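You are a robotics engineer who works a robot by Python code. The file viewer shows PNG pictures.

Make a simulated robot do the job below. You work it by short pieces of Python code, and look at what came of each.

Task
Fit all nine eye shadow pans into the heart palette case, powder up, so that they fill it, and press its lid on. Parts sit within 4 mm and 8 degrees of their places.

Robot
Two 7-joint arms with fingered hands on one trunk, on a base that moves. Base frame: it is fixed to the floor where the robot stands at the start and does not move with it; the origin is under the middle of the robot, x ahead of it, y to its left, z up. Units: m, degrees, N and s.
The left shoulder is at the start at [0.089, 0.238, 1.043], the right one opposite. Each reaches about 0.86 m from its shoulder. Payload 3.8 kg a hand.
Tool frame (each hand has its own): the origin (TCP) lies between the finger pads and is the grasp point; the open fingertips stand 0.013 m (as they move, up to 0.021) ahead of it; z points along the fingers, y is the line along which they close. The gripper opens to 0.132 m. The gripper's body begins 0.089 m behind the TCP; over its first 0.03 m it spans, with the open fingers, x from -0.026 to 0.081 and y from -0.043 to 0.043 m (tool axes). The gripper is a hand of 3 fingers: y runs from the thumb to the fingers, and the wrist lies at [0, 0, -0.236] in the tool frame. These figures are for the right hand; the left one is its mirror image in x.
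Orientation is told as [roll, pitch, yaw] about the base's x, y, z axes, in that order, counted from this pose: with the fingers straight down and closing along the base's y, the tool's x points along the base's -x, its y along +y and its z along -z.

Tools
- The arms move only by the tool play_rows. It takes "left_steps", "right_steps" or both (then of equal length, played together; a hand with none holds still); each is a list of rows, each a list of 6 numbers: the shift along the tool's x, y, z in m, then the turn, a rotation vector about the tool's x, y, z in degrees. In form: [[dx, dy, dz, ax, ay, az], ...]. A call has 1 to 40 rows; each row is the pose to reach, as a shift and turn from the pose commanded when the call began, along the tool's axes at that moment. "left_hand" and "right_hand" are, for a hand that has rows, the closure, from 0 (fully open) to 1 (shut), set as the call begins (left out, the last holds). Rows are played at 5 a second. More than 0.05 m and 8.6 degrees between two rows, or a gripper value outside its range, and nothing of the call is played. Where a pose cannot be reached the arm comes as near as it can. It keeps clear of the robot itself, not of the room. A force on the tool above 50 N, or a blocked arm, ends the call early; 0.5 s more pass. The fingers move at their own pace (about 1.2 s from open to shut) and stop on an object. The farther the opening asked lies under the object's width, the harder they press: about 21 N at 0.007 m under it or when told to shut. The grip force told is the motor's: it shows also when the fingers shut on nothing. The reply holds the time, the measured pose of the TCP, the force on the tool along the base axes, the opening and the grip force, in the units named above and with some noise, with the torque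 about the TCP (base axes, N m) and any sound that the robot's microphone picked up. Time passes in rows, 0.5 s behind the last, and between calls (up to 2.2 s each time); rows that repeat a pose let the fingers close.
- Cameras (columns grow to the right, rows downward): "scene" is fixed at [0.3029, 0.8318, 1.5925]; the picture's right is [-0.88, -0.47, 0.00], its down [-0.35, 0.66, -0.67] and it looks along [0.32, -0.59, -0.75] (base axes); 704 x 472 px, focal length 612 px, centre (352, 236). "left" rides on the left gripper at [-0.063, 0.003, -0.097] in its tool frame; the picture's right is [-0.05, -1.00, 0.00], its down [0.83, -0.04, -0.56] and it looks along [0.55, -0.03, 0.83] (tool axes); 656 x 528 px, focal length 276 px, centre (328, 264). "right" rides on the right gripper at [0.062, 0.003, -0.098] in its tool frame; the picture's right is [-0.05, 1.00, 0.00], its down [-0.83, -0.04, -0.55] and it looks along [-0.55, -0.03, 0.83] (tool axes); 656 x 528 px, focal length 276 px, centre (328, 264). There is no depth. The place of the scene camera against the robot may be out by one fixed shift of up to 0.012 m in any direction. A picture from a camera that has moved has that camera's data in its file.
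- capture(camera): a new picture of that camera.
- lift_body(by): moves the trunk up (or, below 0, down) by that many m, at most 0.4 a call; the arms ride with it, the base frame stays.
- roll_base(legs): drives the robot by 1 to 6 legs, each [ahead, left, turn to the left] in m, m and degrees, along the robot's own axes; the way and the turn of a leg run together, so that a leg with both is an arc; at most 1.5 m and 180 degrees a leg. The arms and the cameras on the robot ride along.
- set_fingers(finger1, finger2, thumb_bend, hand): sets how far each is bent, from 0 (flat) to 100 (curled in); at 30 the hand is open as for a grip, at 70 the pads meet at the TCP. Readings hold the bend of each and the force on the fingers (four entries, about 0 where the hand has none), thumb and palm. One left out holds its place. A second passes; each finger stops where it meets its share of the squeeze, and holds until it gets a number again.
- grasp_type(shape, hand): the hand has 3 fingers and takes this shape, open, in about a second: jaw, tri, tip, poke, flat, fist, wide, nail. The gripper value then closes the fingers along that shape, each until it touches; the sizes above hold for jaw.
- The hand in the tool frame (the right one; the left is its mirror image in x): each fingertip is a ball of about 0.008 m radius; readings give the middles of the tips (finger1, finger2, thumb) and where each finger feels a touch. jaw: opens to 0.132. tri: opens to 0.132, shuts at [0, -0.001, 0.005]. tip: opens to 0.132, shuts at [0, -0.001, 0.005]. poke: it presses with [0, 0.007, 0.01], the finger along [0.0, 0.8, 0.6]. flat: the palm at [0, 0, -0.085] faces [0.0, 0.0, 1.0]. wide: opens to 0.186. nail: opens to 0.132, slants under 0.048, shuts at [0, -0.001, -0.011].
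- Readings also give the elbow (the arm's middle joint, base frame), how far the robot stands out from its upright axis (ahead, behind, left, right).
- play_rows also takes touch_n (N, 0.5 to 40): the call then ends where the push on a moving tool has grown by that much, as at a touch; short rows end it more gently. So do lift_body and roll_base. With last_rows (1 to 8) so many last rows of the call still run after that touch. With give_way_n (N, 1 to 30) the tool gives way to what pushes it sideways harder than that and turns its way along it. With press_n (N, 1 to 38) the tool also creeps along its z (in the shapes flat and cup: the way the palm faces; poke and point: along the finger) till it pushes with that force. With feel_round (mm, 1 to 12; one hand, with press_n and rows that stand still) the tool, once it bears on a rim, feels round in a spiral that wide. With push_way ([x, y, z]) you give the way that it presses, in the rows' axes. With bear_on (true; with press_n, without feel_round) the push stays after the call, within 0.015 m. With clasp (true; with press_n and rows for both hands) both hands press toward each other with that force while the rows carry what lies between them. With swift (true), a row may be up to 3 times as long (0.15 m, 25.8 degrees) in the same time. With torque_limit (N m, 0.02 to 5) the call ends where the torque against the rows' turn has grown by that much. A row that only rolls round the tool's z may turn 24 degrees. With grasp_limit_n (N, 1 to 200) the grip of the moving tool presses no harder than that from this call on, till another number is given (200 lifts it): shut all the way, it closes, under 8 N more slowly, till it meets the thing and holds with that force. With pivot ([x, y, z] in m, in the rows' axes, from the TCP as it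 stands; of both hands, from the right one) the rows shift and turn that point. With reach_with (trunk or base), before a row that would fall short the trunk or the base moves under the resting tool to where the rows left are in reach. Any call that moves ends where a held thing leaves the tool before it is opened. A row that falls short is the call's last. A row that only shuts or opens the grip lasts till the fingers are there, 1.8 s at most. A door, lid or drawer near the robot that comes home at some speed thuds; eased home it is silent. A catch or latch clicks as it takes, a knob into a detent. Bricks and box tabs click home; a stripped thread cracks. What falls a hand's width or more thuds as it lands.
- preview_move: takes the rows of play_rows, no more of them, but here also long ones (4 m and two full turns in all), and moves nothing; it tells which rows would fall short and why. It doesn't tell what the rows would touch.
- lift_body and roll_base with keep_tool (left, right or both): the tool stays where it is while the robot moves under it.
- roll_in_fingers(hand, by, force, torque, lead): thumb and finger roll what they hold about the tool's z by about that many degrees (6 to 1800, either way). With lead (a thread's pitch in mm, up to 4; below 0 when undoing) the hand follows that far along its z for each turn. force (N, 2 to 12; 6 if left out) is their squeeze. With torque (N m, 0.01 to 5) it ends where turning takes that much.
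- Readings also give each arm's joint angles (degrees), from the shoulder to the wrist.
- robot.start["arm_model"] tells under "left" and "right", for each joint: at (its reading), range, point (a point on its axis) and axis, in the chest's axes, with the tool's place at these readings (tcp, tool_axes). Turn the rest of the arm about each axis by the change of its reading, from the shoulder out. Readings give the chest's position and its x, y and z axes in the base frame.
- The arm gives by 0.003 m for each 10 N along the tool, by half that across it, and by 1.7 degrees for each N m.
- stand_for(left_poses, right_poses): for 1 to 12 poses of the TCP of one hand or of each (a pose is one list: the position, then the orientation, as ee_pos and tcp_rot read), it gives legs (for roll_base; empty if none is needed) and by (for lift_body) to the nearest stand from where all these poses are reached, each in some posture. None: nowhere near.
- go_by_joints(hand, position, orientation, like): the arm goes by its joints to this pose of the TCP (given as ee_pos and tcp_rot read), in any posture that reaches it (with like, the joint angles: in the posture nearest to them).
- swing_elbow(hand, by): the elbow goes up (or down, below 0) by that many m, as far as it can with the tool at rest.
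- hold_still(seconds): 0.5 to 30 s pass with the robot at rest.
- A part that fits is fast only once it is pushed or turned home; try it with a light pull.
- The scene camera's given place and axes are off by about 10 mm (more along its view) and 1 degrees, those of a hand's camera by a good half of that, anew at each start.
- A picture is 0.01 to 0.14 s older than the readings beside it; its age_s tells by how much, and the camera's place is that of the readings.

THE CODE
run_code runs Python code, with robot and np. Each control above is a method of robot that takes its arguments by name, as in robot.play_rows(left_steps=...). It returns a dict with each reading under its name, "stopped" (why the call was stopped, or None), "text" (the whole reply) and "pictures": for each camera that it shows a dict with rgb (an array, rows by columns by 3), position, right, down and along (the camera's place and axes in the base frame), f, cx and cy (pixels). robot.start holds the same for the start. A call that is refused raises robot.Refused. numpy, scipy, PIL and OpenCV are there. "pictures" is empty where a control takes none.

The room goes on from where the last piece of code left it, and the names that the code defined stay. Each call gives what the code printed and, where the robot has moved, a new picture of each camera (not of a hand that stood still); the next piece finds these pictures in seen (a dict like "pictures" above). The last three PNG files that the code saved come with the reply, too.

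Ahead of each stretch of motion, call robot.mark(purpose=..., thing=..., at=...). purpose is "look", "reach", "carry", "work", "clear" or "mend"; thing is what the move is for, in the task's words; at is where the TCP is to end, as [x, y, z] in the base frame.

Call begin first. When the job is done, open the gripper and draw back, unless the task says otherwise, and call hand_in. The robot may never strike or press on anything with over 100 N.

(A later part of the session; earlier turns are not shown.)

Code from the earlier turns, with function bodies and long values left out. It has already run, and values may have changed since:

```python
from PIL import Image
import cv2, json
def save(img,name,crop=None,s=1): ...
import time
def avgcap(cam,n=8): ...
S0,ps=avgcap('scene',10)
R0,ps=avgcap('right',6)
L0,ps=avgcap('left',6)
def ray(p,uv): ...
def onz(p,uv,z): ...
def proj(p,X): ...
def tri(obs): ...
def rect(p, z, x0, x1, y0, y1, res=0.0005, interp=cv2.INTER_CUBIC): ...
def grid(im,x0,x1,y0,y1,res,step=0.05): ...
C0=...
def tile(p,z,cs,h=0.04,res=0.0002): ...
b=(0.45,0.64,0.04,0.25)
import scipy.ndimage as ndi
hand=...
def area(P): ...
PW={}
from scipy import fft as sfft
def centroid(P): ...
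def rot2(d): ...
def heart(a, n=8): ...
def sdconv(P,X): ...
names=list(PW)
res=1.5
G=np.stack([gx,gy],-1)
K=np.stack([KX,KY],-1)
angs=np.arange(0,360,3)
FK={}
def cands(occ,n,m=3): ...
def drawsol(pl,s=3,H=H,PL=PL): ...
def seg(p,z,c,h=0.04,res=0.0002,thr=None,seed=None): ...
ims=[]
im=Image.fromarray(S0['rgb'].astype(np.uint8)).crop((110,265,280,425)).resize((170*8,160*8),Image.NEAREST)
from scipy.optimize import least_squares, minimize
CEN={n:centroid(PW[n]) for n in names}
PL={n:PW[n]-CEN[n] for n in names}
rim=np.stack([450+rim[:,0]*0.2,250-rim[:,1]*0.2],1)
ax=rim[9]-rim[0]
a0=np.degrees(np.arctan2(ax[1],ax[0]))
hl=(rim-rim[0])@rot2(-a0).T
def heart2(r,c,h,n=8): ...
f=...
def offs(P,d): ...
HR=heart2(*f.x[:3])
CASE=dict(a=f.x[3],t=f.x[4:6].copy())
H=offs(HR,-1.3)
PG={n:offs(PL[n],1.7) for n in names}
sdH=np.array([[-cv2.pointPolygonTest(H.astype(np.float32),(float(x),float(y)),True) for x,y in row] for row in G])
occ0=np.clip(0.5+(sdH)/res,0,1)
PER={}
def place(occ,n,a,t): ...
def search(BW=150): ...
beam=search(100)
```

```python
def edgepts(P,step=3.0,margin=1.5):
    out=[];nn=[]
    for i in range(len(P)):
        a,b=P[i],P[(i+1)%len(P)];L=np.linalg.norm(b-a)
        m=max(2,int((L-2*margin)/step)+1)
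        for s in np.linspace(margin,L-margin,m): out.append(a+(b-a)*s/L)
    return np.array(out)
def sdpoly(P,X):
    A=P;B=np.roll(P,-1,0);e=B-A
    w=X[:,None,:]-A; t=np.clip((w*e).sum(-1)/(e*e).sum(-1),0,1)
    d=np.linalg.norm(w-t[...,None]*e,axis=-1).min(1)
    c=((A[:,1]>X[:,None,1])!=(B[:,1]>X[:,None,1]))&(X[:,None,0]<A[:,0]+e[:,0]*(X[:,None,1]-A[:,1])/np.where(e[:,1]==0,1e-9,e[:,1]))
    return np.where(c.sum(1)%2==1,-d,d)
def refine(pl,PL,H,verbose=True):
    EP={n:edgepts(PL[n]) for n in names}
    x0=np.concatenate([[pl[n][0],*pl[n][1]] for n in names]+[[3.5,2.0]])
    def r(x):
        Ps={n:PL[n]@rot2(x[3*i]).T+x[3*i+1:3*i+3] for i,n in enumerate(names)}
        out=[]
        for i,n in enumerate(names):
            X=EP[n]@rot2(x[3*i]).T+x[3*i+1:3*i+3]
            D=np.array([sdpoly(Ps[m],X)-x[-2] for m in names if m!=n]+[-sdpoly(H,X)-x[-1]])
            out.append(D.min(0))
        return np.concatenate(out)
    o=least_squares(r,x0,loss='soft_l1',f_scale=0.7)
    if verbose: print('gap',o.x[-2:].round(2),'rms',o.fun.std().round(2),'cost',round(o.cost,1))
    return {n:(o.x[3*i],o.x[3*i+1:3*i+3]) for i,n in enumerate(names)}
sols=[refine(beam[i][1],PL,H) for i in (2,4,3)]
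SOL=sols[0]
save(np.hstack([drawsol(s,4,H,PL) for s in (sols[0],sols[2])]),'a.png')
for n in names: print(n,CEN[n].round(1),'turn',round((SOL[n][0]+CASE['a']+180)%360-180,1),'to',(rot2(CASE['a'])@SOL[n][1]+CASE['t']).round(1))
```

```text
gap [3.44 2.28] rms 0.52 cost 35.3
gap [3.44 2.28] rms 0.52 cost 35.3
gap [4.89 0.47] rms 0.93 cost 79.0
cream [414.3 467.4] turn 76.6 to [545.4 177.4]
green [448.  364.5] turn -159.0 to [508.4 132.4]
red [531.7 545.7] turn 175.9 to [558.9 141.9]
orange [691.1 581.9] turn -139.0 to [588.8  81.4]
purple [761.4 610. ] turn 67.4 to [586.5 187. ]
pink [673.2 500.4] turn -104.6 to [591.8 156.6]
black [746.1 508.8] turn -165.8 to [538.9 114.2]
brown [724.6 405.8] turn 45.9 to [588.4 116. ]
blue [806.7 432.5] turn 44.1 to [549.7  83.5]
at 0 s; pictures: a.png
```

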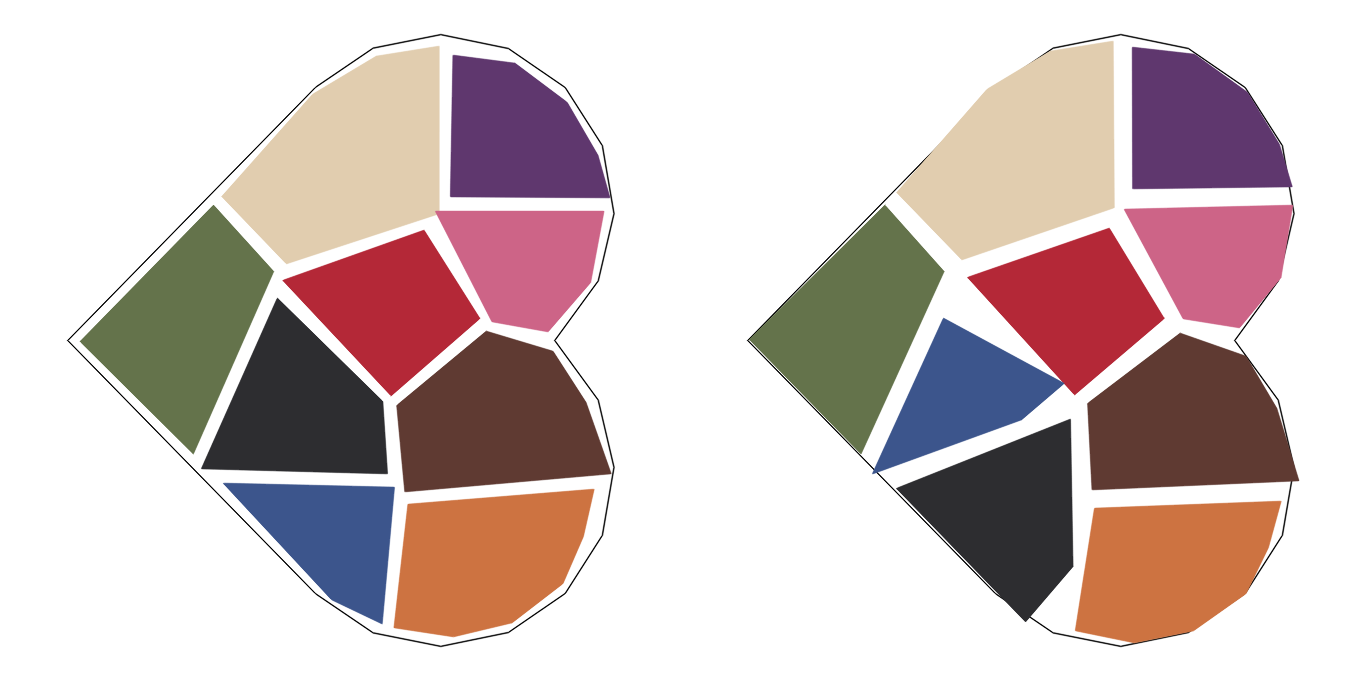

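```python
print('knee L',tri([(S0,(612,445)),(L0,(422,197))]))
print('knee R',tri([(S0,(631,364)),(L0,(493,200))]))
save(S0['rgb'],'a.png',(540,280,704,472),5)
save(L0['rgb'],'b.png',(360,130,580,330),5)
POSE={n:PL[n]@rot2(SOL[n][0]).T+SOL[n][1] for n in names}
def contact(P,x,side,r=8.0):
    # ball moving along y (side=+1 from +y); returns ball centre y, normal angle, distance of contact from nearest vertex, edge idx
    best=None
    for i in range(len(P)):
        a,b=P[i],P[(i+1)%len(P)];e=b-a;L=np.linalg.norm(e);e=e/L;nn=np.array([e[1],-e[0]])
        if nn[1]*side>0.05:
            y=(r+a@nn-nn[0]*x)/nn[1]; s=(np.array([x,y])-a)@e
            if 0<=s<=L and (best is None or y*side>best[0]*side): best=(y,np.degrees(np.arcsin(nn[0])),i)
        dx=x-a[0]
        if abs(dx)<r:
            y=a[1]+side*np.sqrt(r*r-dx*dx)
            if best is None or y*side>best[0]*side+1e-6: best=(y,np.degrees(np.arcsin(dx/r)),-1-i)
    return best
def gripeval(P,th,off):
    # th: direction (deg) thumb->fingers ; off lateral offset from centroid
    c=centroid(P); R=rot2(th-90); Q=(P-c)@R
    worst=0;res=None
    for d in (0,-2.0,2.0):
        f1=contact(Q,off+d+12,1);f2=contact(Q,off+d-12,1);t=contact(Q,off+d,-1)
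        if None in (f1,f2,t): return None
        w=max(abs(t[1]),abs(f1[1]+f2[1])/2,0.7*abs(f1[1]),0.7*abs(f2[1]))
        worst=max(worst,w)
        if d==0:
            balls=np.array([[off+12,f1[0]],[off-12,f2[0]],[off,t[0]]])
            res=dict(balls=balls@R.T+c,ang=(f1[1],f2[1],t[1]),w=(f1[0]+f2[0])/2-t[0]-16,df=f1[0]-f2[0],loc=balls)
    res['worst']=worst; res['th']=th;res['off']=off
    return res
GR={}
for n in names:
    out={}
    for th in range(0,360,2):
        for off in np.arange(-10,10.1,1):
            g=gripeval(POSE[n],th,off)
            if g is None or g['worst']>26: continue
            R=rot2(th-90); op=np.array([[0,3.],[0,3.],[0,-3.]])@R.T
            nb=tuple(sorted(m for m in names if m!=n and min(sdpoly(POSE[m],g['balls']).min(),sdpoly(POSE[m],g['balls']+op).min())<9))
            g['cost']=g['worst']+0.4*abs(off)+0.5*abs(g['df'])
            if nb not in out or g['cost']<out[nb]['cost']: out[nb]=g
    GR[n]=out
    print(n)
    for nb,g in sorted(out.items(),key=lambda x:x[1]['cost'])[:8]:
        print('   ',nb,g['th'],g['off'],'worst %.0f w %.1f df %.1f'%(g['worst'],g['w'],g['df']),np.round(g['ang']))
```

```text
knee L (array([0.07190017, 0.10826247, 0.3426721 ]), [array([ 0.1, -0. ]), array([-0. , -0.1])])
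knee R (array([ 0.07525975, -0.10942262,  0.34330139]), [array([ 0.8, -0.7]), array([-0.6, -0.6])])
cream
    ('pink', 'red') 294 0.0 worst 7 w 38.8 df -2.4 [6. 6. 7.]
    ('red',) 120 0.0 worst 13 w 37.2 df 3.8 [ -1. -19. -12.]
    ('black', 'red') 286 3.0 worst 15 w 38.7 df 1.0 [-2. -2. 15.]
    ('green', 'pink', 'purple') 14 1.0 worst 16 w 56.1 df -6.0 [14. 14. -1.]
    ('black', 'green', 'purple', 'red') 226 4.0 worst 18 w 65.0 df -0.7 [  2. -10.   3.]
    ('pink', 'purple') 154 -2.0 worst 15 w 45.2 df -6.6 [15. 15.  1.]
    ('pink', 'purple', 'red') 148 0.0 worst 19 w 44.0 df -4.2 [21.  9. -4.]
    ('green', 'purple') 18 -1.0 worst 18 w 57.3 df -7.8 [18. 18.  1.]
green
    ('cream',) 224 0.0 worst 2 w 46.8 df 0.5 [-1. -1. -2.]
    ('cream', 'red') 224 -3.0 worst 2 w 46.7 df 0.5 [-1. -1. -2.]
    ('black', 'red') 326 0.0 worst 10 w 31.4 df 4.4 [-10. -10. -10.]
    ('black',) 146 0.0 worst 10 w 31.4 df -4.4 [10. 10. 10.]
    ('black', 'cream') 232 -7.0 worst 10 w 47.1 df -2.9 [  7.   7. -10.]
    ('black', 'cream', 'red') 232 -8.0 worst 10 w 47.1 df -2.9 [  7.   7. -10.]
    ('black', 'blue') 326 6.0 worst 10 w 33.6 df 4.4 [-10. -10. -10.]
    ('black', 'blue', 'cream') 256 0.0 worst 22 w 55.4 df -11.4 [ 31. -16.  -2.]
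red
    ('black', 'green', 'pink') 218 0.0 worst 6 w 32.6 df 2.1 [-5. -5. -6.]
    ('black', 'cream', 'green', 'pink', 'purple') 218 2.0 worst 6 w 33.0 df 2.1 [-5. -5. -6.]
    ('black', 'pink') 218 -3.0 worst 6 w 32.0 df 2.1 [-5. -5. -6.]
    ('black', 'cream', 'pink', 'purple') 38 3.0 worst 6 w 32.0 df -2.5 [6. 6. 5.]
    ('black', 'green', 'pink', 'purple') 220 1.0 worst 8 w 32.8 df 1.3 [-3. -3. -8.]
    ('black', 'brown', 'pink') 218 -5.0 worst 7 w 31.6 df 2.1 [-5. -5. -6.]
    ('black', 'brown', 'cream', 'pink', 'purple') 34 3.0 worst 9 w 32.1 df -0.8 [2. 2. 9.]
    ('black', 'pink', 'purple') 224 -1.0 worst 12 w 32.7 df -0.4 [  1.   1. -12.]
orange
    ('black', 'blue', 'brown') 100 0.0 worst 5 w 32.2 df -2.2 [5. 5. 4.]
    ('blue', 'brown') 98 0.0 worst 6 w 32.2 df -1.3 [3. 3. 6.]
    ('brown',) 98 1.0 worst 6 w 32.1 df -1.3 [3. 3. 6.]
    ('blue',) 174 -4.0 worst 17 w 41.0 df -0.2 [  0.   0. -17.]
    ('black', 'blue') 334 2.0 worst 25 w 37.9 df -7.2 [26. -3. 20.]
purple
    ('cream', 'pink', 'red') 268 3.0 worst 6 w 33.6 df 0.7 [-2. -2. -6.]
    ('pink',) 274 0.0 worst 12 w 33.7 df -1.9 [  4.   4. -12.]
    ('pink', 'red') 272 0.0 worst 13 w 33.4 df -1.0 [  2.   2. -10.]
    ('cream', 'pink') 12 6.0 worst 13 w 35.3 df 5.0 [ -3. -18. -13.]
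    ('cream',) 10 5.0 worst 14 w 34.8 df 5.9 [ -5. -20. -11.]
pink
    ('brown', 'purple') 86 0.0 worst 6 w 29.0 df 1.7 [-4. -4. -6.]
    ('brown', 'cream', 'purple') 86 -3.0 worst 6 w 28.4 df 1.7 [-4. -4. -6.]
    ('brown', 'cream', 'purple', 'red') 84 -6.0 worst 8 w 27.9 df 2.6 [-6. -6. -4.]
    ('brown', 'purple', 'red') 80 -4.0 worst 10 w 28.4 df 4.3 [-10. -10.  -0.]
    ('cream', 'red') 336 -2.0 worst 15 w 39.6 df -0.4 [ 17. -13.   0.]
    ('brown', 'cream') 334 -1.0 worst 16 w 39.6 df -0.5 [ 15. -15.   1.]
    ('cream', 'purple', 'red') 342 -5.0 worst 17 w 40.1 df 0.1 [23. -7. -2.]
    ('cream',) 334 -2.0 worst 21 w 39.5 df 0.1 [ 15. -15.  -6.]
black
    ('brown', 'green') 170 0.0 worst 14 w 38.7 df -6.0 [14. 14. 14.]
    ('blue', 'brown', 'green', 'orange') 150 -3.0 worst 15 w 43.2 df 2.5 [-6. -6.  0.]
    ('brown', 'green', 'red') 170 2.0 worst 14 w 37.8 df -6.0 [14. 14. 14.]
    ('blue', 'cream', 'green', 'orange', 'red') 282 0.0 worst 17 w 44.5 df -5.8 [14. 14.  2.]
    ('blue', 'cream', 'green', 'red') 280 1.0 worst 17 w 44.1 df -4.9 [12. 12.  2.]
    ('cream', 'red') 46 -7.0 worst 17 w 43.6 df -0.2 [1. 1. 3.]
    ('brown', 'red') 42 -5.0 worst 18 w 43.7 df 1.4 [-3. -3.  3.]
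    ('cream', 'green', 'red') 48 -8.0 worst 17 w 43.6 df -1.1 [3. 3. 2.]
brown
    ('orange', 'pink', 'red') 264 0.0 worst 11 w 37.1 df 4.6 [-11. -11. -11.]
    ('orange', 'pink') 264 -1.0 worst 11 w 36.7 df 4.6 [-11. -11. -11.]
    ('black', 'blue') 16 0.0 worst 12 w 46.1 df 4.4 [ -3. -17. -11.]
    ('blue', 'orange', 'pink', 'red') 264 3.0 worst 11 w 38.3 df 4.6 [-11. -11. -11.]
    ('black', 'blue', 'pink') 16 -1.0 worst 12 w 45.8 df 4.6 [ -3. -17. -11.]
    ('black', 'pink') 14 -2.0 worst 13 w 45.4 df 5.5 [ -5. -19.  -9.]
    ('black', 'blue', 'orange') 18 9.0 worst 13 w 49.5 df 1.6 [ -1. -15.  -4.]
    ('black',) 12 -1.0 worst 15 w 45.8 df 5.9 [ -7. -21.  -7.]
blue
    ('black', 'brown') 226 -3.0 worst 15 w 29.9 df -0.2 [  3. -18.  -0.]
    ('black', 'brown', 'orange') 214 1.0 worst 16 w 30.9 df 3.8 [-9. -9. -1.]
    ('black', 'brown', 'green', 'orange') 340 -3.0 worst 16 w 44.3 df 6.4 [-15. -15.   1.]
    ('black', 'green', 'orange') 330 2.0 worst 18 w 46.8 df 9.5 [ 11. -25.  -0.]
    ('black',) 250 1.0 worst 19 w 24.1 df -9.1 [27.  6. 19.]
    ('brown', 'orange') 204 4.0 worst 19 w 32.4 df 8.3 [-19. -19.  -4.]
    ('black', 'orange') 112 3.0 worst 23 w 38.0 df -10.4 [23. 23. -5.]
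at 0 s; pictures: a.png, b.png
```

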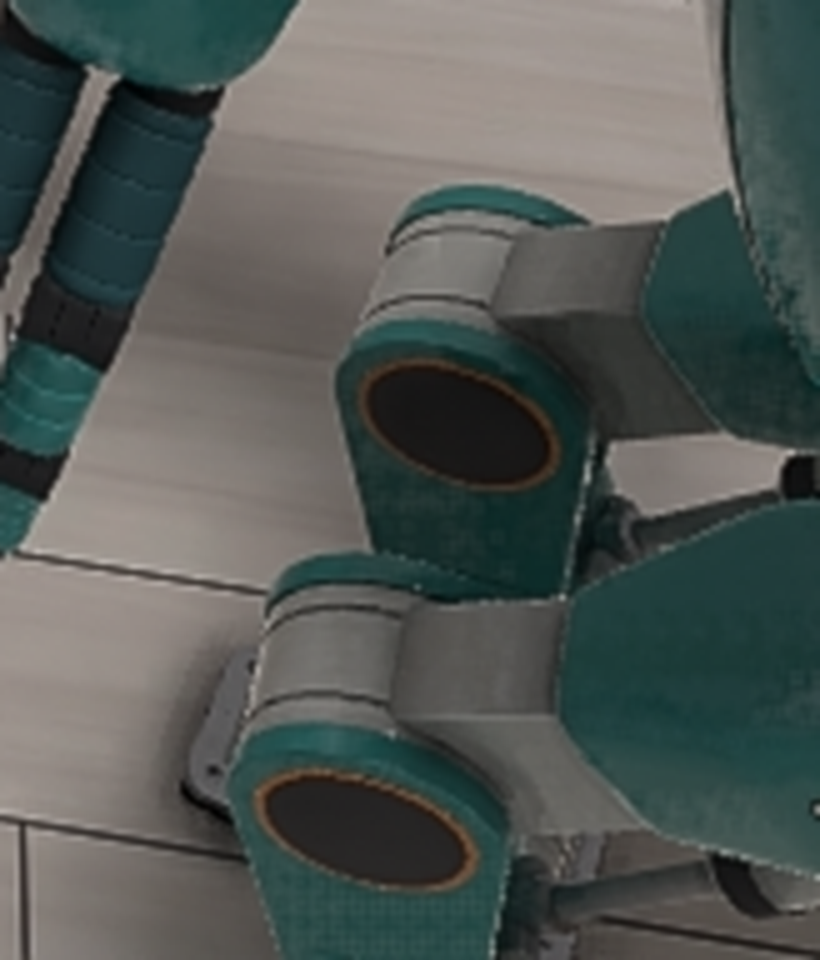

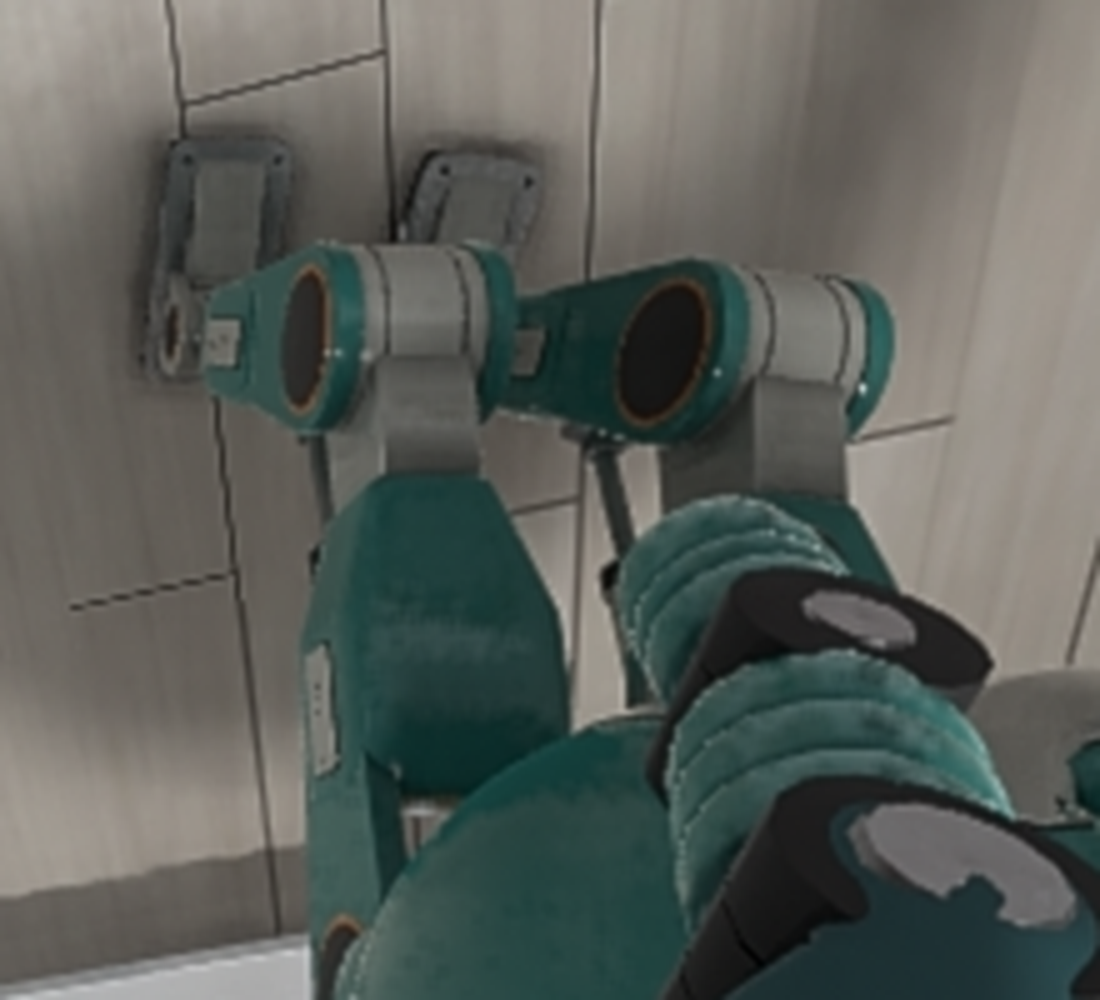

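```python
from scipy.spatial.transform import Rotation as Rot
AM=robot.start['arm_model']
R_DOWN=np.diag([-1.,1.,-1.])
def Rtool(rpy): return Rot.from_euler('xyz',rpy,degrees=True).as_matrix()@R_DOWN
def rodr(a,t):
    a=np.asarray(a)/np.linalg.norm(a);Kx=np.array([[0,-a[2],a[1]],[a[2],0,-a[0]],[-a[1],a[0],0]])
    return np.eye(3)+np.sin(t)*Kx+(1-np.cos(t))*Kx@Kx
def fk(hand,q):
    m=AM[hand];R=np.eye(3);t=np.zeros(3);pts=[];axs=[]
    for i in range(7):
        p=np.array(m['point'][i]);a=np.array(m['axis'][i])
        pts.append(R@p+t);axs.append(R@a)
        Ri=rodr(a,np.radians(q[i]-m['at'][i])); t=R@(p-Ri@p)+t; R=R@Ri
    return R@np.array(m['tcp'])+t,R@np.array(m['tool_axes']).T,np.array(pts),np.array(axs)
CH_P=np.array(robot.start['chest position']);CH_R=np.array(robot.start['chest axes']).T
def chest(st):
    Rz=Rot.from_euler('z',st[2],degrees=True).as_matrix()
    return Rz@CH_P+np.array([st[0],st[1],0]),Rz@CH_R
def ik(hand,st,pos,Rw,q0,it=60):
    cp,cR=chest(st); p=cR.T@(np.asarray(pos)-cp); Rt=cR.T@Rw
    rg=np.array(AM[hand]['range']); q=np.array(q0,float)
    for k in range(it):
        x,R,pts,axs=fk(hand,q)
        e=np.concatenate([p-x,0.3*Rot.from_matrix(Rt@R.T).as_rotvec()])
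        J=np.vstack([np.cross(axs,x-pts).T,0.3*axs.T])
        Jp=J.T@np.linalg.inv(J@J.T+1e-4*np.eye(6))
        g=(np.exp(-(q-rg[:,0])/12)-np.exp(-(rg[:,1]-q)/12))*0.25; g[6]=0
        dq=Jp@e+(np.eye(7)-Jp@J)@g*(k<it-8)
        dq*=min(1,0.25/np.abs(dq).max())
        q=q+np.degrees(dq); q[:6]=np.clip(q[:6],rg[:6,0],rg[:6,1])
    q[6]=(q[6]+180)%360-180
    mar=np.minimum(q-rg[:,0],rg[:,1]-q)
    return q,np.linalg.norm(e),mar,cR@pts[3]+cp
qL=robot.start['left_joint angles']
pts={n:CEN[n]/1000 for n in ['cream','green','red','purple','blue']}
pts.update(tip=(0.508,0.132),cor=(0.589,0.081),lid=(0.564,0.421))
for st in [(0,0,0),(0.20,0.0,0),(0.23,-0.04,0),(0.24,-0.08,0),(0.22,0.03,17),(0.24,-0.03,17),(0.17,0.15,-10),(0.15,0.2,0)]:
    print(st,'u=%.3f'%(st[0]*0.955+st[1]*0.297))
    s=''
    for n,p in pts.items():
        r=[ik('left',st,[p[0],p[1],z],Rtool([0,0,0]),qL,40) for z in (0.82,0.90)]
        s+='  %s %s'%(n,'/'.join(('%d(j%d)'%(m[:6].min(),m[:6].argmin()+1) if e<0.002 else 'X%d'%(e*1000)) for q,e,m,el in r))
    print(s)
```

```text
(0, 0, 0) u=0.000
  cream 33(j2)/28(j2)  green 26(j6)/19(j6)  red 24(j6)/16(j6)  purple X144/X146  blue X328/X336  tip X89/X72  cor X223/X209  lid 22(j6)/7(j2)
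(0.2, 0.0, 0) u=0.191
  cream X20/X46  green X83/X47  red 17(j2)/13(j2)  purple 22(j6)/14(j6)  blue 21(j6)/X6  tip X4/3(j2)  cor X82/X59  lid 17(j4)/20(j4)
(0.23, -0.04, 0) u=0.208
  cream X61/X97  green X69/X26  red 13(j2)/9(j2)  purple 23(j6)/14(j6)  blue 22(j6)/16(j6)  tip X27/0(j4)  cor X23/0(j2)  lid 17(j4)/15(j2)
(0.24, -0.08, 0) u=0.205
  cream X58/X110  green X15/X48  red 14(j2)/10(j2)  purple 8(j4)/X9  blue 22(j6)/16(j6)  tip X64/X36  cor 3(j2)/6(j2)  lid 16(j2)/12(j2)
(0.22, 0.03, 17) u=0.219
  cream 2(j4)/4(j4)  green X26/3(j4)  red 30(j6)/20(j6)  purple X233/X242  blue X238/X231  tip X159/X128  cor X250/X223  lid 22(j4)/13(j2)
(0.24, -0.03, 17) u=0.220
  cream 8(j4)/11(j4)  green X4/2(j4)  red 36(j6)/24(j6)  purple X10/X192  blue X205/X200  tip X78/X48  cor X174/X148  lid 25(j4)/18(j6)
(0.17, 0.15, -10) u=0.207
  cream X146/X94  green X171/X118  red 8(j4)/7(j2)  purple 28(j6)/17(j6)  blue 22(j6)/4(j2)  tip X124/X96  cor X190/X167  lid 6(j4)/8(j4)
(0.15, 0.2, 0) u=0.203
  cream X92/X70  green 1(j4)/3(j4)  red 14(j4)/17(j4)  purple 21(j6)/X18  blue X190/X181  tip X259/X231  cor X339/X316  lid 8(j2)/10(j2)
at 0 s; pictures: none, as the robot has not moved
```

```python
def fkv(hand,Q,nj=4):
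    m=AM[hand];M=len(Q);R=np.tile(np.eye(3),(M,1,1));t=np.zeros((M,3));out=[]
    for i in range(nj):
        p=np.array(m['point'][i]);a=np.array(m['axis'][i]);a=a/np.linalg.norm(a)
        Ri=Rot.from_rotvec(np.radians(Q[:,i]-m['at'][i])[:,None]*a).as_matrix()
        out.append(R@p+t)
        t=np.einsum('nij,nj->ni',R,p-Ri@p)+t; R=R@Ri
    return R,t,out
rg=np.array(AM['left']['range']); rng=np.random.default_rng(0)
keep=[]
for rep in range(8):
    Q=rng.uniform(rg[:4,0],rg[:4,1],(300000,4))
    R,t,o=fkv('left',Q)
    W=(R@np.array(AM['left']['point'][5])+t)@CH_R.T+CH_P
    fa=-(R@np.array(AM['left']['axis'][4]))@CH_R.T
    el=o[3]@CH_R.T+CH_P
    j6=np.degrees(np.arccos(-fa[:,2]))
    mar=np.minimum(np.minimum(Q-rg[:4,0],rg[:4,1]-Q).min(1),115-j6)
    k_=(W[:,2]>1.03)&(W[:,2]<1.17)&(mar>0)
    keep.append(np.column_stack([Q,W,el,j6,mar])[k_])
KS=np.vstack(keep);print(len(KS))
for z0,z1 in [(1.04,1.075),(1.12,1.155)]:
    s=KS[(KS[:,6]>z0)&(KS[:,6]<z1)]
    ys=np.arange(0.65,-0.16,-0.05)
    print('x\\y ',' '.join('%4d'%round(y*100) for y in ys))
    for x in np.arange(0.70,0.14,-0.05):
        row=[]
        for y in ys:
            m=(abs(s[:,4]-x)<0.02)&(abs(s[:,5]-y)<0.02)
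            row.append('%4d'%s[m,-1].max() if m.any() else '   .')
        print('%.2f'%x,' '.join(row))
s=KS[(KS[:,6]>1.04)&(KS[:,6]<1.075)]
for x,y in [(0.33,0.15),(0.35,0.45),(0.55,0.6),(0.55,0.1)]:
    m=(abs(s[:,4]-x)<0.02)&(abs(s[:,5]-y)<0.02); a=s[m]; print(x,y); print(a[np.argsort(-a[:,-1])[:4]].round(2))
```

```text
326586
x\y    65   60   55   50   45   40   35   30   25   20   15   10    5    0   -5  -10  -15
0.70    .    .    .    .   20   27   33   34   34   37   36   34   27    .    .    .    .
0.65    .    .   24   34   36   36   40   40   40   40   39   40   37   38   36   13    .
0.60    .   35   37   37   39   39   40   40   41   39   39   42   38   38   36   35   27
0.55   35   38   38   40   40   41   42   41   43   40   43   41   39   37   38   38   33
0.50   39   40   41   42   42   40   42   40   36   39   38   41   39   40   38   37   36
0.45   39   41   40   40   41   35   32   28   26   26   29   31   35   37   38   37   37
0.40   40   39   38   39   37   31   26   23   18   16   19   22   26   32   39   39   36
0.35   35   35   35   32   26   23   18   15   13   11    9   13   18   25   31   38   37
0.30   35   35   32   25   20   12    8    5    3    3    5    5   10   18   26   33   36
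0.25   36   33   27   20   12    5    .    .    .    .    .    .    3   10   20   30   36
0.20   35   32   22   15    4    .    .    .    .    .    .    .    .    6   14   25   31
0.15   37   28   19    9    0    .    .    .    .    .    .    .    .    2   11   22   27
x\y    65   60   55   50   45   40   35   30   25   20   15   10    5    0   -5  -10  -15
0.70    .    .    .    .    .   21   27   28   28   30   29   28   22    .    .    .    .
0.65    .    .   16   29   31   31   31   34   34   33   34   32   32   31   29    .    .
0.60    .   26   29   30   31   33   33   33   34   34   34   33   34   32   30   30   23
0.55   26   29   30   32   32   31   33   34   34   34   34   35   29   30   32   32   29
0.50   30   32   32   31   31   33   32   32   31   34   35   34   33   33   31   31   31
0.45   31   32   32   32   32   32   30   29   27   28   31   30   34   34   31   29   30
0.40   33   33   31   31   31   30   30   26   21   18   19   23   30   32   31   30   30
0.35   32   32   31   29   24   21   20   16   16   15   12   14   19   26   31   32   28
0.30   34   31   32   23   19   15   11    8    7    6    8    6   11   20   27   32   30
0.25   35   31   27   19   14    7    2    .    .    .    2    .    4   13   22   29   30
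0.20   33   32   24   14    6    0    .    .    .    .    .    .    0    9   18   26   28
0.15   34   31   22   12    2    .    .    .    .    .    .    .    .    5   14   24   28
0.33 0.15
[[-53.04 139.14  88.68 136.53   0.33   0.16   1.07   0.28   0.45   1.14
   75.79   7.47]
 [-55.53 139.54  91.76 136.38   0.33   0.16   1.07   0.28   0.45   1.14
   77.37   7.46]
 [-48.88 139.55  81.33 136.41   0.33   0.17   1.06   0.28   0.45   1.15
   71.56   7.45]
 [-55.45 139.62  88.26 134.05   0.34   0.17   1.06   0.28   0.45   1.13
   75.23   7.38]]
0.35 0.45
[[-3.9880e+01  9.9540e+01  6.1680e+01  1.1630e+02  3.7000e-01  4.5000e-01
   1.0600e+00  9.0000e-02  5.6000e-01  1.1100e+00  7.8720e+01  2.6120e+01]
 [-2.4930e+01  9.7080e+01  4.8510e+01  1.1798e+02  3.6000e-01  4.5000e-01
   1.0500e+00  9.0000e-02  5.6000e-01  1.0900e+00  8.1500e+01  2.6020e+01]
 [-4.0110e+01  1.0032e+02  5.9610e+01  1.1802e+02  3.6000e-01  4.5000e-01
   1.0500e+00  9.0000e-02  5.6000e-01  1.1100e+00  7.6190e+01  2.5890e+01]
 [-3.6950e+01  9.9620e+01  5.6140e+01  1.1851e+02  3.6000e-01  4.5000e-01
   1.0400e+00  9.0000e-02  5.6000e-01  1.1100e+00  7.6210e+01  2.5490e+01]]
0.55 0.6
[[ 114.04   85.08 -106.91   51.16    0.56    0.59    1.05    0.28    0.49
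     1.1    76.35   38.65]
 [ 114.34   89.57 -105.53   55.3     0.54    0.6     1.06    0.26    0.51
     1.11   77.01   37.99]
 [ 113.7    87.19 -105.98   51.56    0.55    0.6     1.05    0.27    0.5
     1.11   77.11   37.89]
 [ 110.99   90.81  -98.85   58.77    0.54    0.59    1.06    0.25    0.51
     1.11   78.08   36.92]]
0.55 0.1
[[ 1.2801e+02  5.0670e+01 -9.8920e+01  9.1350e+01  5.5000e-01  8.0000e-02
   1.0500e+00  3.9000e-01  3.3000e-01  1.1300e+00  7.2800e+01  4.1990e+01]
 [ 1.2549e+02  5.2650e+01 -9.6440e+01  8.8570e+01  5.6000e-01  1.1000e-01
   1.0500e+00  3.9000e-01  3.4000e-01  1.1200e+00  7.4920e+01  4.0080e+01]
 [ 1.2588e+02  5.1330e+01 -9.5730e+01  9.0970e+01  5.5000e-01  9.0000e-02
   1.0500e+00  3.9000e-01  3.3000e-01  1.1200e+00  7.4990e+01  4.0010e+01]
 [ 1.2993e+02  4.8900e+01 -9.9210e+01  8.4680e+01  5.7000e-01  8.0000e-02
   1.0700e+00  4.0000e-01  3.2000e-01  1.1400e+00  7.5050e+01  3.9950e+01]]
at 0 s; pictures: none, as the robot has not moved
```

```python
rs=[robot.capture(camera='left') for i in range(4)]
for r in rs: print(r.get('left_ee_pos'),r.get('left_tcp_rot'),r['pictures']['left']['position'],r['pictures']['left']['right'],r['pictures']['left']['along'])
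print(rs[0]['text'])
def Ryaw(psi): return Rtool([0,0,psi])
CMD={h:[np.array(robot.start[h+'_ee_pos']),0.0] for h in ('left','right')}
def smooth(s): return s*s*(3-2*s)
def path(p0,psi0,wps,psi1,n=None,vmax=0.04,wmax=8.4,yawspan=(0,1),rad=0.03):
    # polyline with rounded corners, eased in time; returns list of (pos,yaw)
    P=[np.array(p0,float)]+[np.array(w,float) for w in wps]
    D=[P[0]]
    for i in range(1,len(P)-1):
        a,b,c=P[i-1],P[i],P[i+1]; la,lc=np.linalg.norm(a-b),np.linalg.norm(c-b)
        ra=min(rad,la*0.5);rc=min(rad,lc*0.5)
        s,e=b+(a-b)*ra/max(la,1e-9),b+(c-b)*rc/max(lc,1e-9)
        for t in np.linspace(0,1,12): D.append((1-t)**2*s+2*t*(1-t)*b+t*t*e)
    D.append(P[-1]);D=np.array(D)
    L=np.concatenate([[0],np.cumsum(np.linalg.norm(np.diff(D,axis=0),axis=1)+1e-9)])
    def prof(t,r=0.2):
        t=np.clip(t,0,1);v=1/(1-r)
        return np.where(t<r,v*t*t/(2*r),np.where(t>1-r,1-v*(1-t)**2/(2*r),v*(t-r/2)))
    def gen(n):
        t=np.arange(0,n+1)/n; s=prof(t,0.3)*L[-1]
        X=np.stack([np.interp(s,L,D[:,k]) for k in range(3)],1)
        Y=psi0+(psi1-psi0)*prof((t-yawspan[0])/(yawspan[1]-yawspan[0]),0.12)
        return X,Y
    m=n or 2
    while True:
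        X,Y=gen(m)
        if np.linalg.norm(np.diff(X,axis=0),axis=1).max()<=vmax and np.abs(np.diff(Y)).max()<=wmax: break
        m+=1
    return list(zip(X[1:],Y[1:]))
def torows(hand,tr):
    p0,psi0=CMD[hand];R=Ryaw(psi0)
    return [[*map(float,R.T@(p-p0)),0.0,0.0,float(-(y-psi0))] for p,y in tr]
LOG=[]
def show(r,h='left'):
    print('t',r['t'],'stopped',r['stopped'],'| pos',r[h+'_ee_pos'],'rot',r[h+'_tcp_rot'],'F',r[h+'_ft_force'],'open',r[h+'_opening'],'grip',r[h+'_gripper_force'])
    print('   tips',r[h+'_fingertips'],'ff',r[h+'_finger forces'],'q',r[h+'_joint angles'],'elbow',r[h+'_elbow'])
    known=('t:','left_','right_','trunk','robot x','stands','chest')
    for l in r['text'].split('\n'):
        if not l.startswith(known) or 'touch' in l or 'mean' in l: print('   >',l)
def play(trL=None,trR=None,**kw):
    a={}
    if trL is not None: a['left_steps']=torows('left',trL)
    if trR is not None: a['right_steps']=torows('right',trR)
    r=robot.play_rows(**a,**kw)
    if trL is not None: CMD['left']=[trL[-1][0].copy(),float(trL[-1][1])]
    if trR is not None: CMD['right']=[trR[-1][0].copy(),float(trR[-1][1])]
    LOG.append(r); show(r); return r
trL=path(*CMD['left'],[[0.43,0.38,0.99],[0.448,0.3645,0.82]],-62)
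trR=path(*CMD['right'],[[0.40,-0.22,0.98]],70)
print(robot.preview_move(left_steps=torows('left',trL))['text'])
print(robot.preview_move(right_steps=torows('right',trR))['text'])
tr2=path([0.448,0.3645,0.82],-62,[[0.448,0.3645,0.89],[0.508,0.132,0.89],[0.508,0.132,0.82]],139)
print(len(trL),len(tr2))
print(robot.preview_move(left_steps=torows('left',trL[1::2]+tr2))['text'])
```

```text
None None [0.3544 0.4111 1.1581] [ 5.180e-02 -9.987e-01  9.000e-04] [-0.5542 -0.0295 -0.8318]
None None [0.3544 0.4111 1.1581] [ 5.180e-02 -9.987e-01  9.000e-04] [-0.5542 -0.0295 -0.8318]
None None [0.3544 0.4111 1.1581] [ 5.180e-02 -9.987e-01  9.000e-04] [-0.5542 -0.0295 -0.8318]
None None [0.3544 0.4111 1.1581] [ 5.180e-02 -9.987e-01  9.000e-04] [-0.5542 -0.0295 -0.8318]
taken
every row is in reach
left fingertips at the last pose, as now bent (base frame): [[0.52, 0.388, 0.813], [0.509, 0.409, 0.813], [0.383, 0.328, 0.814]]
every row is in reach
right fingertips at the last pose, as now bent (base frame): [[0.325, -0.206, 0.975], [0.333, -0.184, 0.975], [0.469, -0.246, 0.976]]
12 28
every row is in reach
left fingertips at the last pose, as now bent (base frame): [[0.452, 0.083, 0.813], [0.47, 0.067, 0.813], [0.559, 0.188, 0.814]]
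at 0 s; pictures: scene
```

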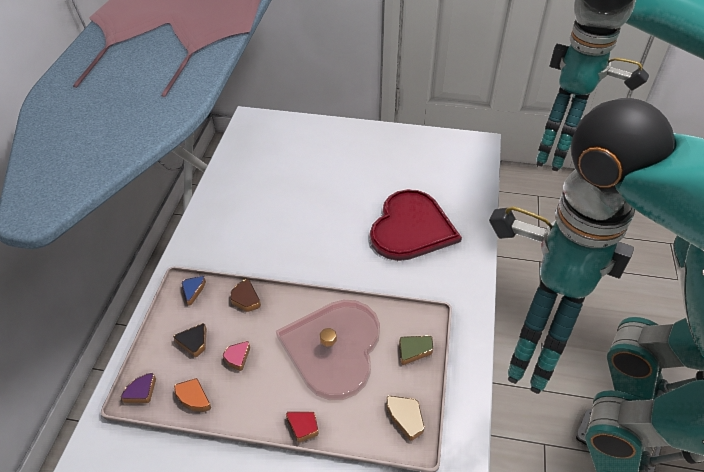

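```python
VIEWS=[]
def grab(tag,cam='left',n=4):
    p,ps=avgcap(cam,n); p['tag']=tag; p['cam']=cam; p['r']=LOG[-1] if LOG else robot.start
    VIEWS.append(p); return p
for p,c in ((L0,'left'),(R0,'right'),(S0,'scene')): p.update(tag='start',cam=c,r=robot.start); VIEWS.append(p)
robot.mark(purpose='reach',thing='green eye shadow pan',at=[0.448,0.3645,0.82])
trR=path(*CMD['right'],[[0.40,-0.22,0.98]],70)
trL=path(*CMD['left'],[[0.43,0.38,0.96]],-22,n=len(trR))
r=play(trL,trR)
v=grab('a1'); vr=grab('a1','right')
save(v['rgb'],'a.png',None,2)
```

```text
t 2.6 stopped None | pos [0.4313, 0.3789, 0.9573] rot [-0.2, 0.2, -22.1] F [0.2, 1.1, 0.2] open 0.1316 grip 0.1
   tips [[-0.0117, 0.0736, 0.0049], [0.0119, 0.0741, 0.0045], [-0.0001, -0.0754, 0.004]] ff [0.0, 0.0, 0.0, 0.0, 0.0, 0.0] q [19.6, 126.9, 13.5, 107.2, -56.4, 81.6, -84.3] elbow [0.1592, 0.4959, 1.2235]
   > left joints allow a turn about the tool's z of: [90.0, -270.0]
   > right joints allow a turn about the tool's z of: [260.0, -90.0]
at 3 s; pictures: scene, right, left, a.png
```

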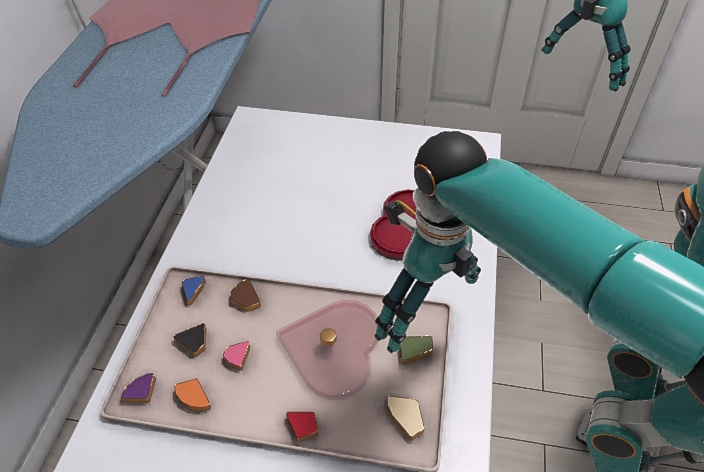

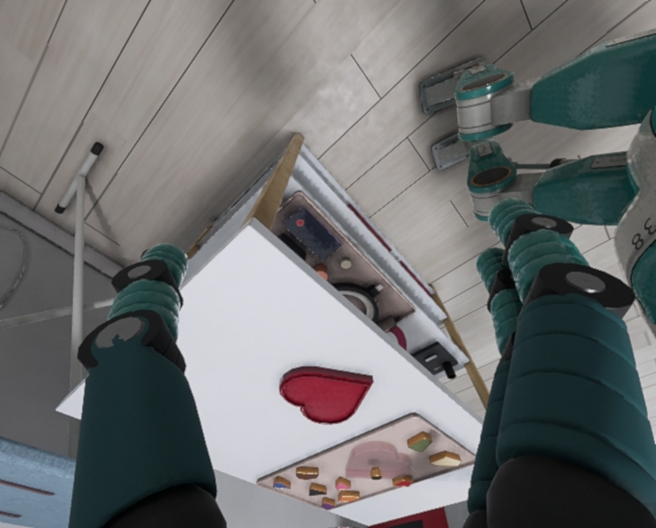

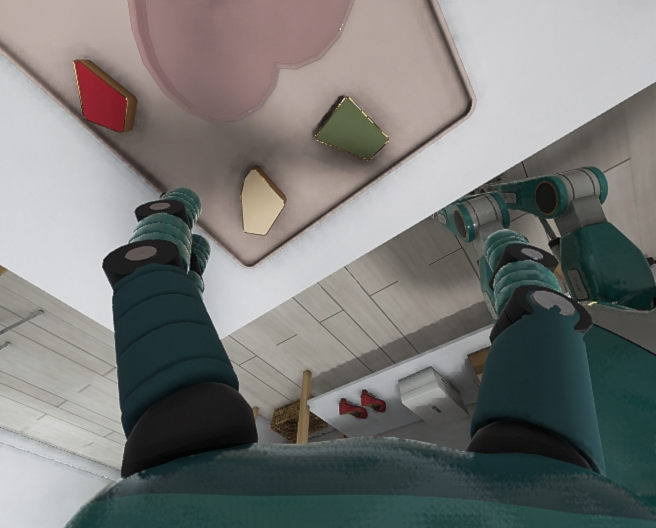

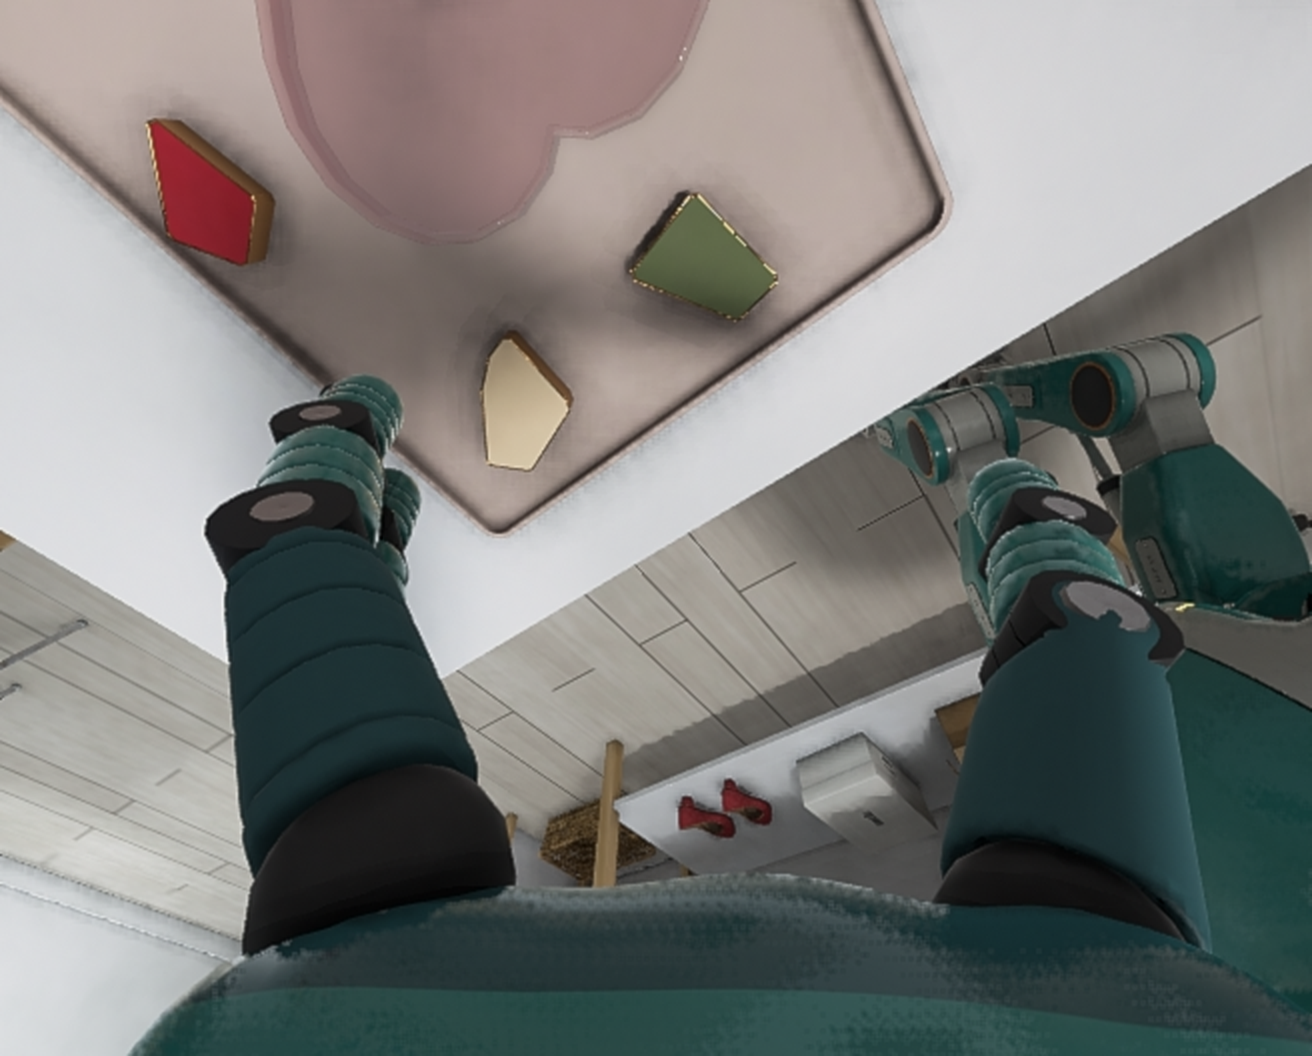

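```python
def camR(p):
    M=np.stack([p['right'],p['down'],p['along']],1);U,_,Vt=np.linalg.svd(M);return U@Vt
def rel(p,r,h='left'):
    Rt=Rtool(r[h+'_tcp_rot']);return Rt.T@(p['position']-np.array(r[h+'_ee_pos'])),Rt.T@camR(p)
for p,r_ in ((L0,robot.start),(r['pictures']['left'],r),(v,r),(seen['left'],r)):
    t,R=rel(p,r_);print(p['position'],t.round(4),Rot.from_matrix(R).as_euler('xyz',degrees=True).round(2))
print(r['text'])
for p in (L0,v):
    for n,z in (('cream',0.812),):
        pass
b=(0.34,0.60,0.28,0.60)
save(np.hstack([grid(rect(p,0.812,*b,0.0004),*b,0.0004) for p in (S0,v)]),'a.png')
```

```text
Traceback (most recent call last):
  File "code16", line 6, in <module>
    for p,r_ in ((L0,robot.start),(r['pictures']['left'],r),(v,r),(seen['left'],r)):
                                   ~~~~~~~~~~~~~^^^^^^^^
KeyError: 'left'
at 3 s; pictures: none, as the robot has not moved
```

```python
for p,r_ in ((L0,robot.start),(v,r)):
    t,R=rel(p,r_);print(p['position'],t.round(4),Rot.from_matrix(R).as_euler('xyz',degrees=True).round(2))
print(r['text'])
print(seen.keys(),[(k,seen[k]['position']) for k in seen])
b=(0.34,0.60,0.28,0.60)
save(np.hstack([grid(rect(p,0.812,*b,0.0004),*b,0.0004) for p in (S0,v)]),'a.png')
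```

```text
[0.3544 0.4111 1.1581] [-0.0638  0.0023 -0.0956] [-33.72   0.15 -93.07]
[0.4898 0.36   1.0547] [-0.061   0.0042 -0.0976] [-3.367e+01 -9.000e-02 -9.311e+01]
t: 2.6
left_ee_pos: [0.4313, 0.3789, 0.9573]
left_tcp_rot: [-0.2, 0.2, -22.1]
left_ft_force: [0.2, 1.1, 0.2]
left_wrist_torque: [0.01, 0.0, -0.01]
left_opening: 0.1316
left_gripper_force: 0.1
left_shape: jaw
left_bend: [30.0, 30.0, 30.0]
left_finger forces: [0.0, 0.0, 0.0, 0.0, 0.0, 0.0]
left_fingertips: [[-0.0117, 0.0736, 0.0049], [0.0119, 0.0741, 0.0045], [-0.0001, -0.0754, 0.004]]
left_joint angles: [19.6, 126.9, 13.5, 107.2, -56.4, 81.6, -84.3]
left_elbow: [0.1592, 0.4959, 1.2235]
right_ee_pos: [0.3991, -0.2199, 0.98]
right_tcp_rot: [0.1, -0.1, 69.9]
right_ft_force: [-0.7, 0.5, 0.3]
right_wrist_torque: [-0.01, 0.0, 0.01]
right_opening: 0.132
right_gripper_force: 0.0
right_shape: jaw
right_bend: [30.0, 30.0, 30.0]
right_finger forces: [0.0, 0.0, 0.0, 0.1, 0.0, 0.0]
right_fingertips: [[0.0119, 0.0743, 0.0045], [-0.0119, 0.0738, 0.0047], [-0.0002, -0.0754, 0.0034]]
right_joint angles: [114.2, 83.5, -53.1, 123.8, 114.4, -103.8, -87.9]
right_elbow: [0.2827, -0.485, 1.1316]
left joints allow a turn about the tool's z of: [90.0, -270.0]
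right joints allow a turn about the tool's z of: [260.0, -90.0]
trunk travel left (down, up): [-0.35, 0.132]
robot x, y, heading: [0.0048, -0.0017, 0.1]
stands out: [0.518, 0.28, 0.575, 0.55]
chest position: [0.0466, -0.0004, 1.0514]
chest axes: [[0.8756, 0.0, -0.483], [0.0, 1.0, 0.0], [0.483, 0.0, 0.8756]]
dict_keys(['scene', 'right', 'left']) [('scene', array([0.3029, 0.8318, 1.5925])), ('right', array([ 0.3752, -0.2768,  1.078 ])), ('left', array([0.4898, 0.36  , 1.0547]))]
at 3 s; pictures: a.png
```

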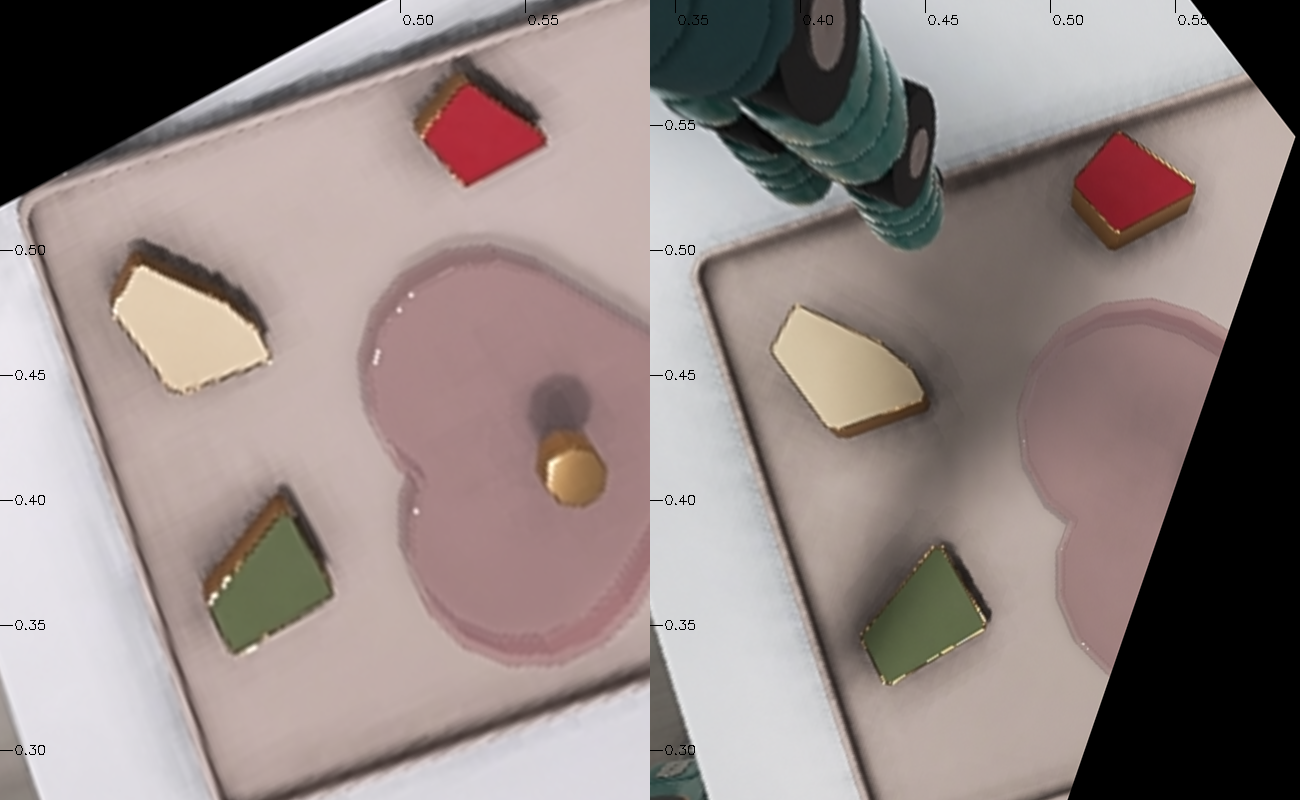

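```python
T_NOM=np.array([-0.063,0.003,-0.097]); R_NOM=Rot.from_euler('xyz',[-33.7,0,-93],degrees=True).as_matrix()
def toolpose(p):
    Rt=camR(p)@R_NOM.T; return p['position']-Rt@T_NOM,Rt
def rpy(Rt): return Rot.from_matrix(Rt@R_DOWN.T).as_euler('xyz',degrees=True)
for p in (L0,v): P_,R_=toolpose(p);print(P_.round(4),rpy(R_).round(2))
CMD['left'][0]=toolpose(L0)[0]+(CMD['left'][0]-np.array(robot.start['left_ee_pos']))
print(CMD)
r=play(path(*CMD['left'],[[0.449,0.356,0.895]],-48),left_hand=0.47)
v=grab('a2'); P_,R_=toolpose(v);print(P_.round(4),rpy(R_).round(2))
save(v['rgb'],'a.png',None,2)
```

```text
[0.2914 0.408  1.0611] [-0.05  0.01 -0.03]
[0.4299 0.3807 0.9579] [ -0.11   0.17 -21.99]
{'left': [array([0.43078105, 0.37894527, 0.95861402]), -22.0], 'right': [array([ 0.4 , -0.22,  0.98]), 70.0]}
t 3.9 stopped None | pos [0.4503, 0.3561, 0.8944] rot [0.1, 0.2, -48.1] F [-0.2, -0.5, 0.7] open 0.0777 grip 0.0
   tips [[-0.0121, 0.0451, 0.0058], [0.0121, 0.0442, 0.0062], [0.0004, -0.0483, 0.0052]] ff [0.0, 0.0, 0.1, 0.2, 0.1, 0.1] q [1.4, 131.8, 21.1, 108.5, -57.8, 68.4, -107.6] elbow [0.194, 0.4761, 1.2282]
   > left joints allow a turn about the tool's z of: [70.0, -290.0]
[0.448  0.3547 0.8939] [  0.11   0.16 -48.16]
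at 4 s; pictures: scene, left, a.png
```

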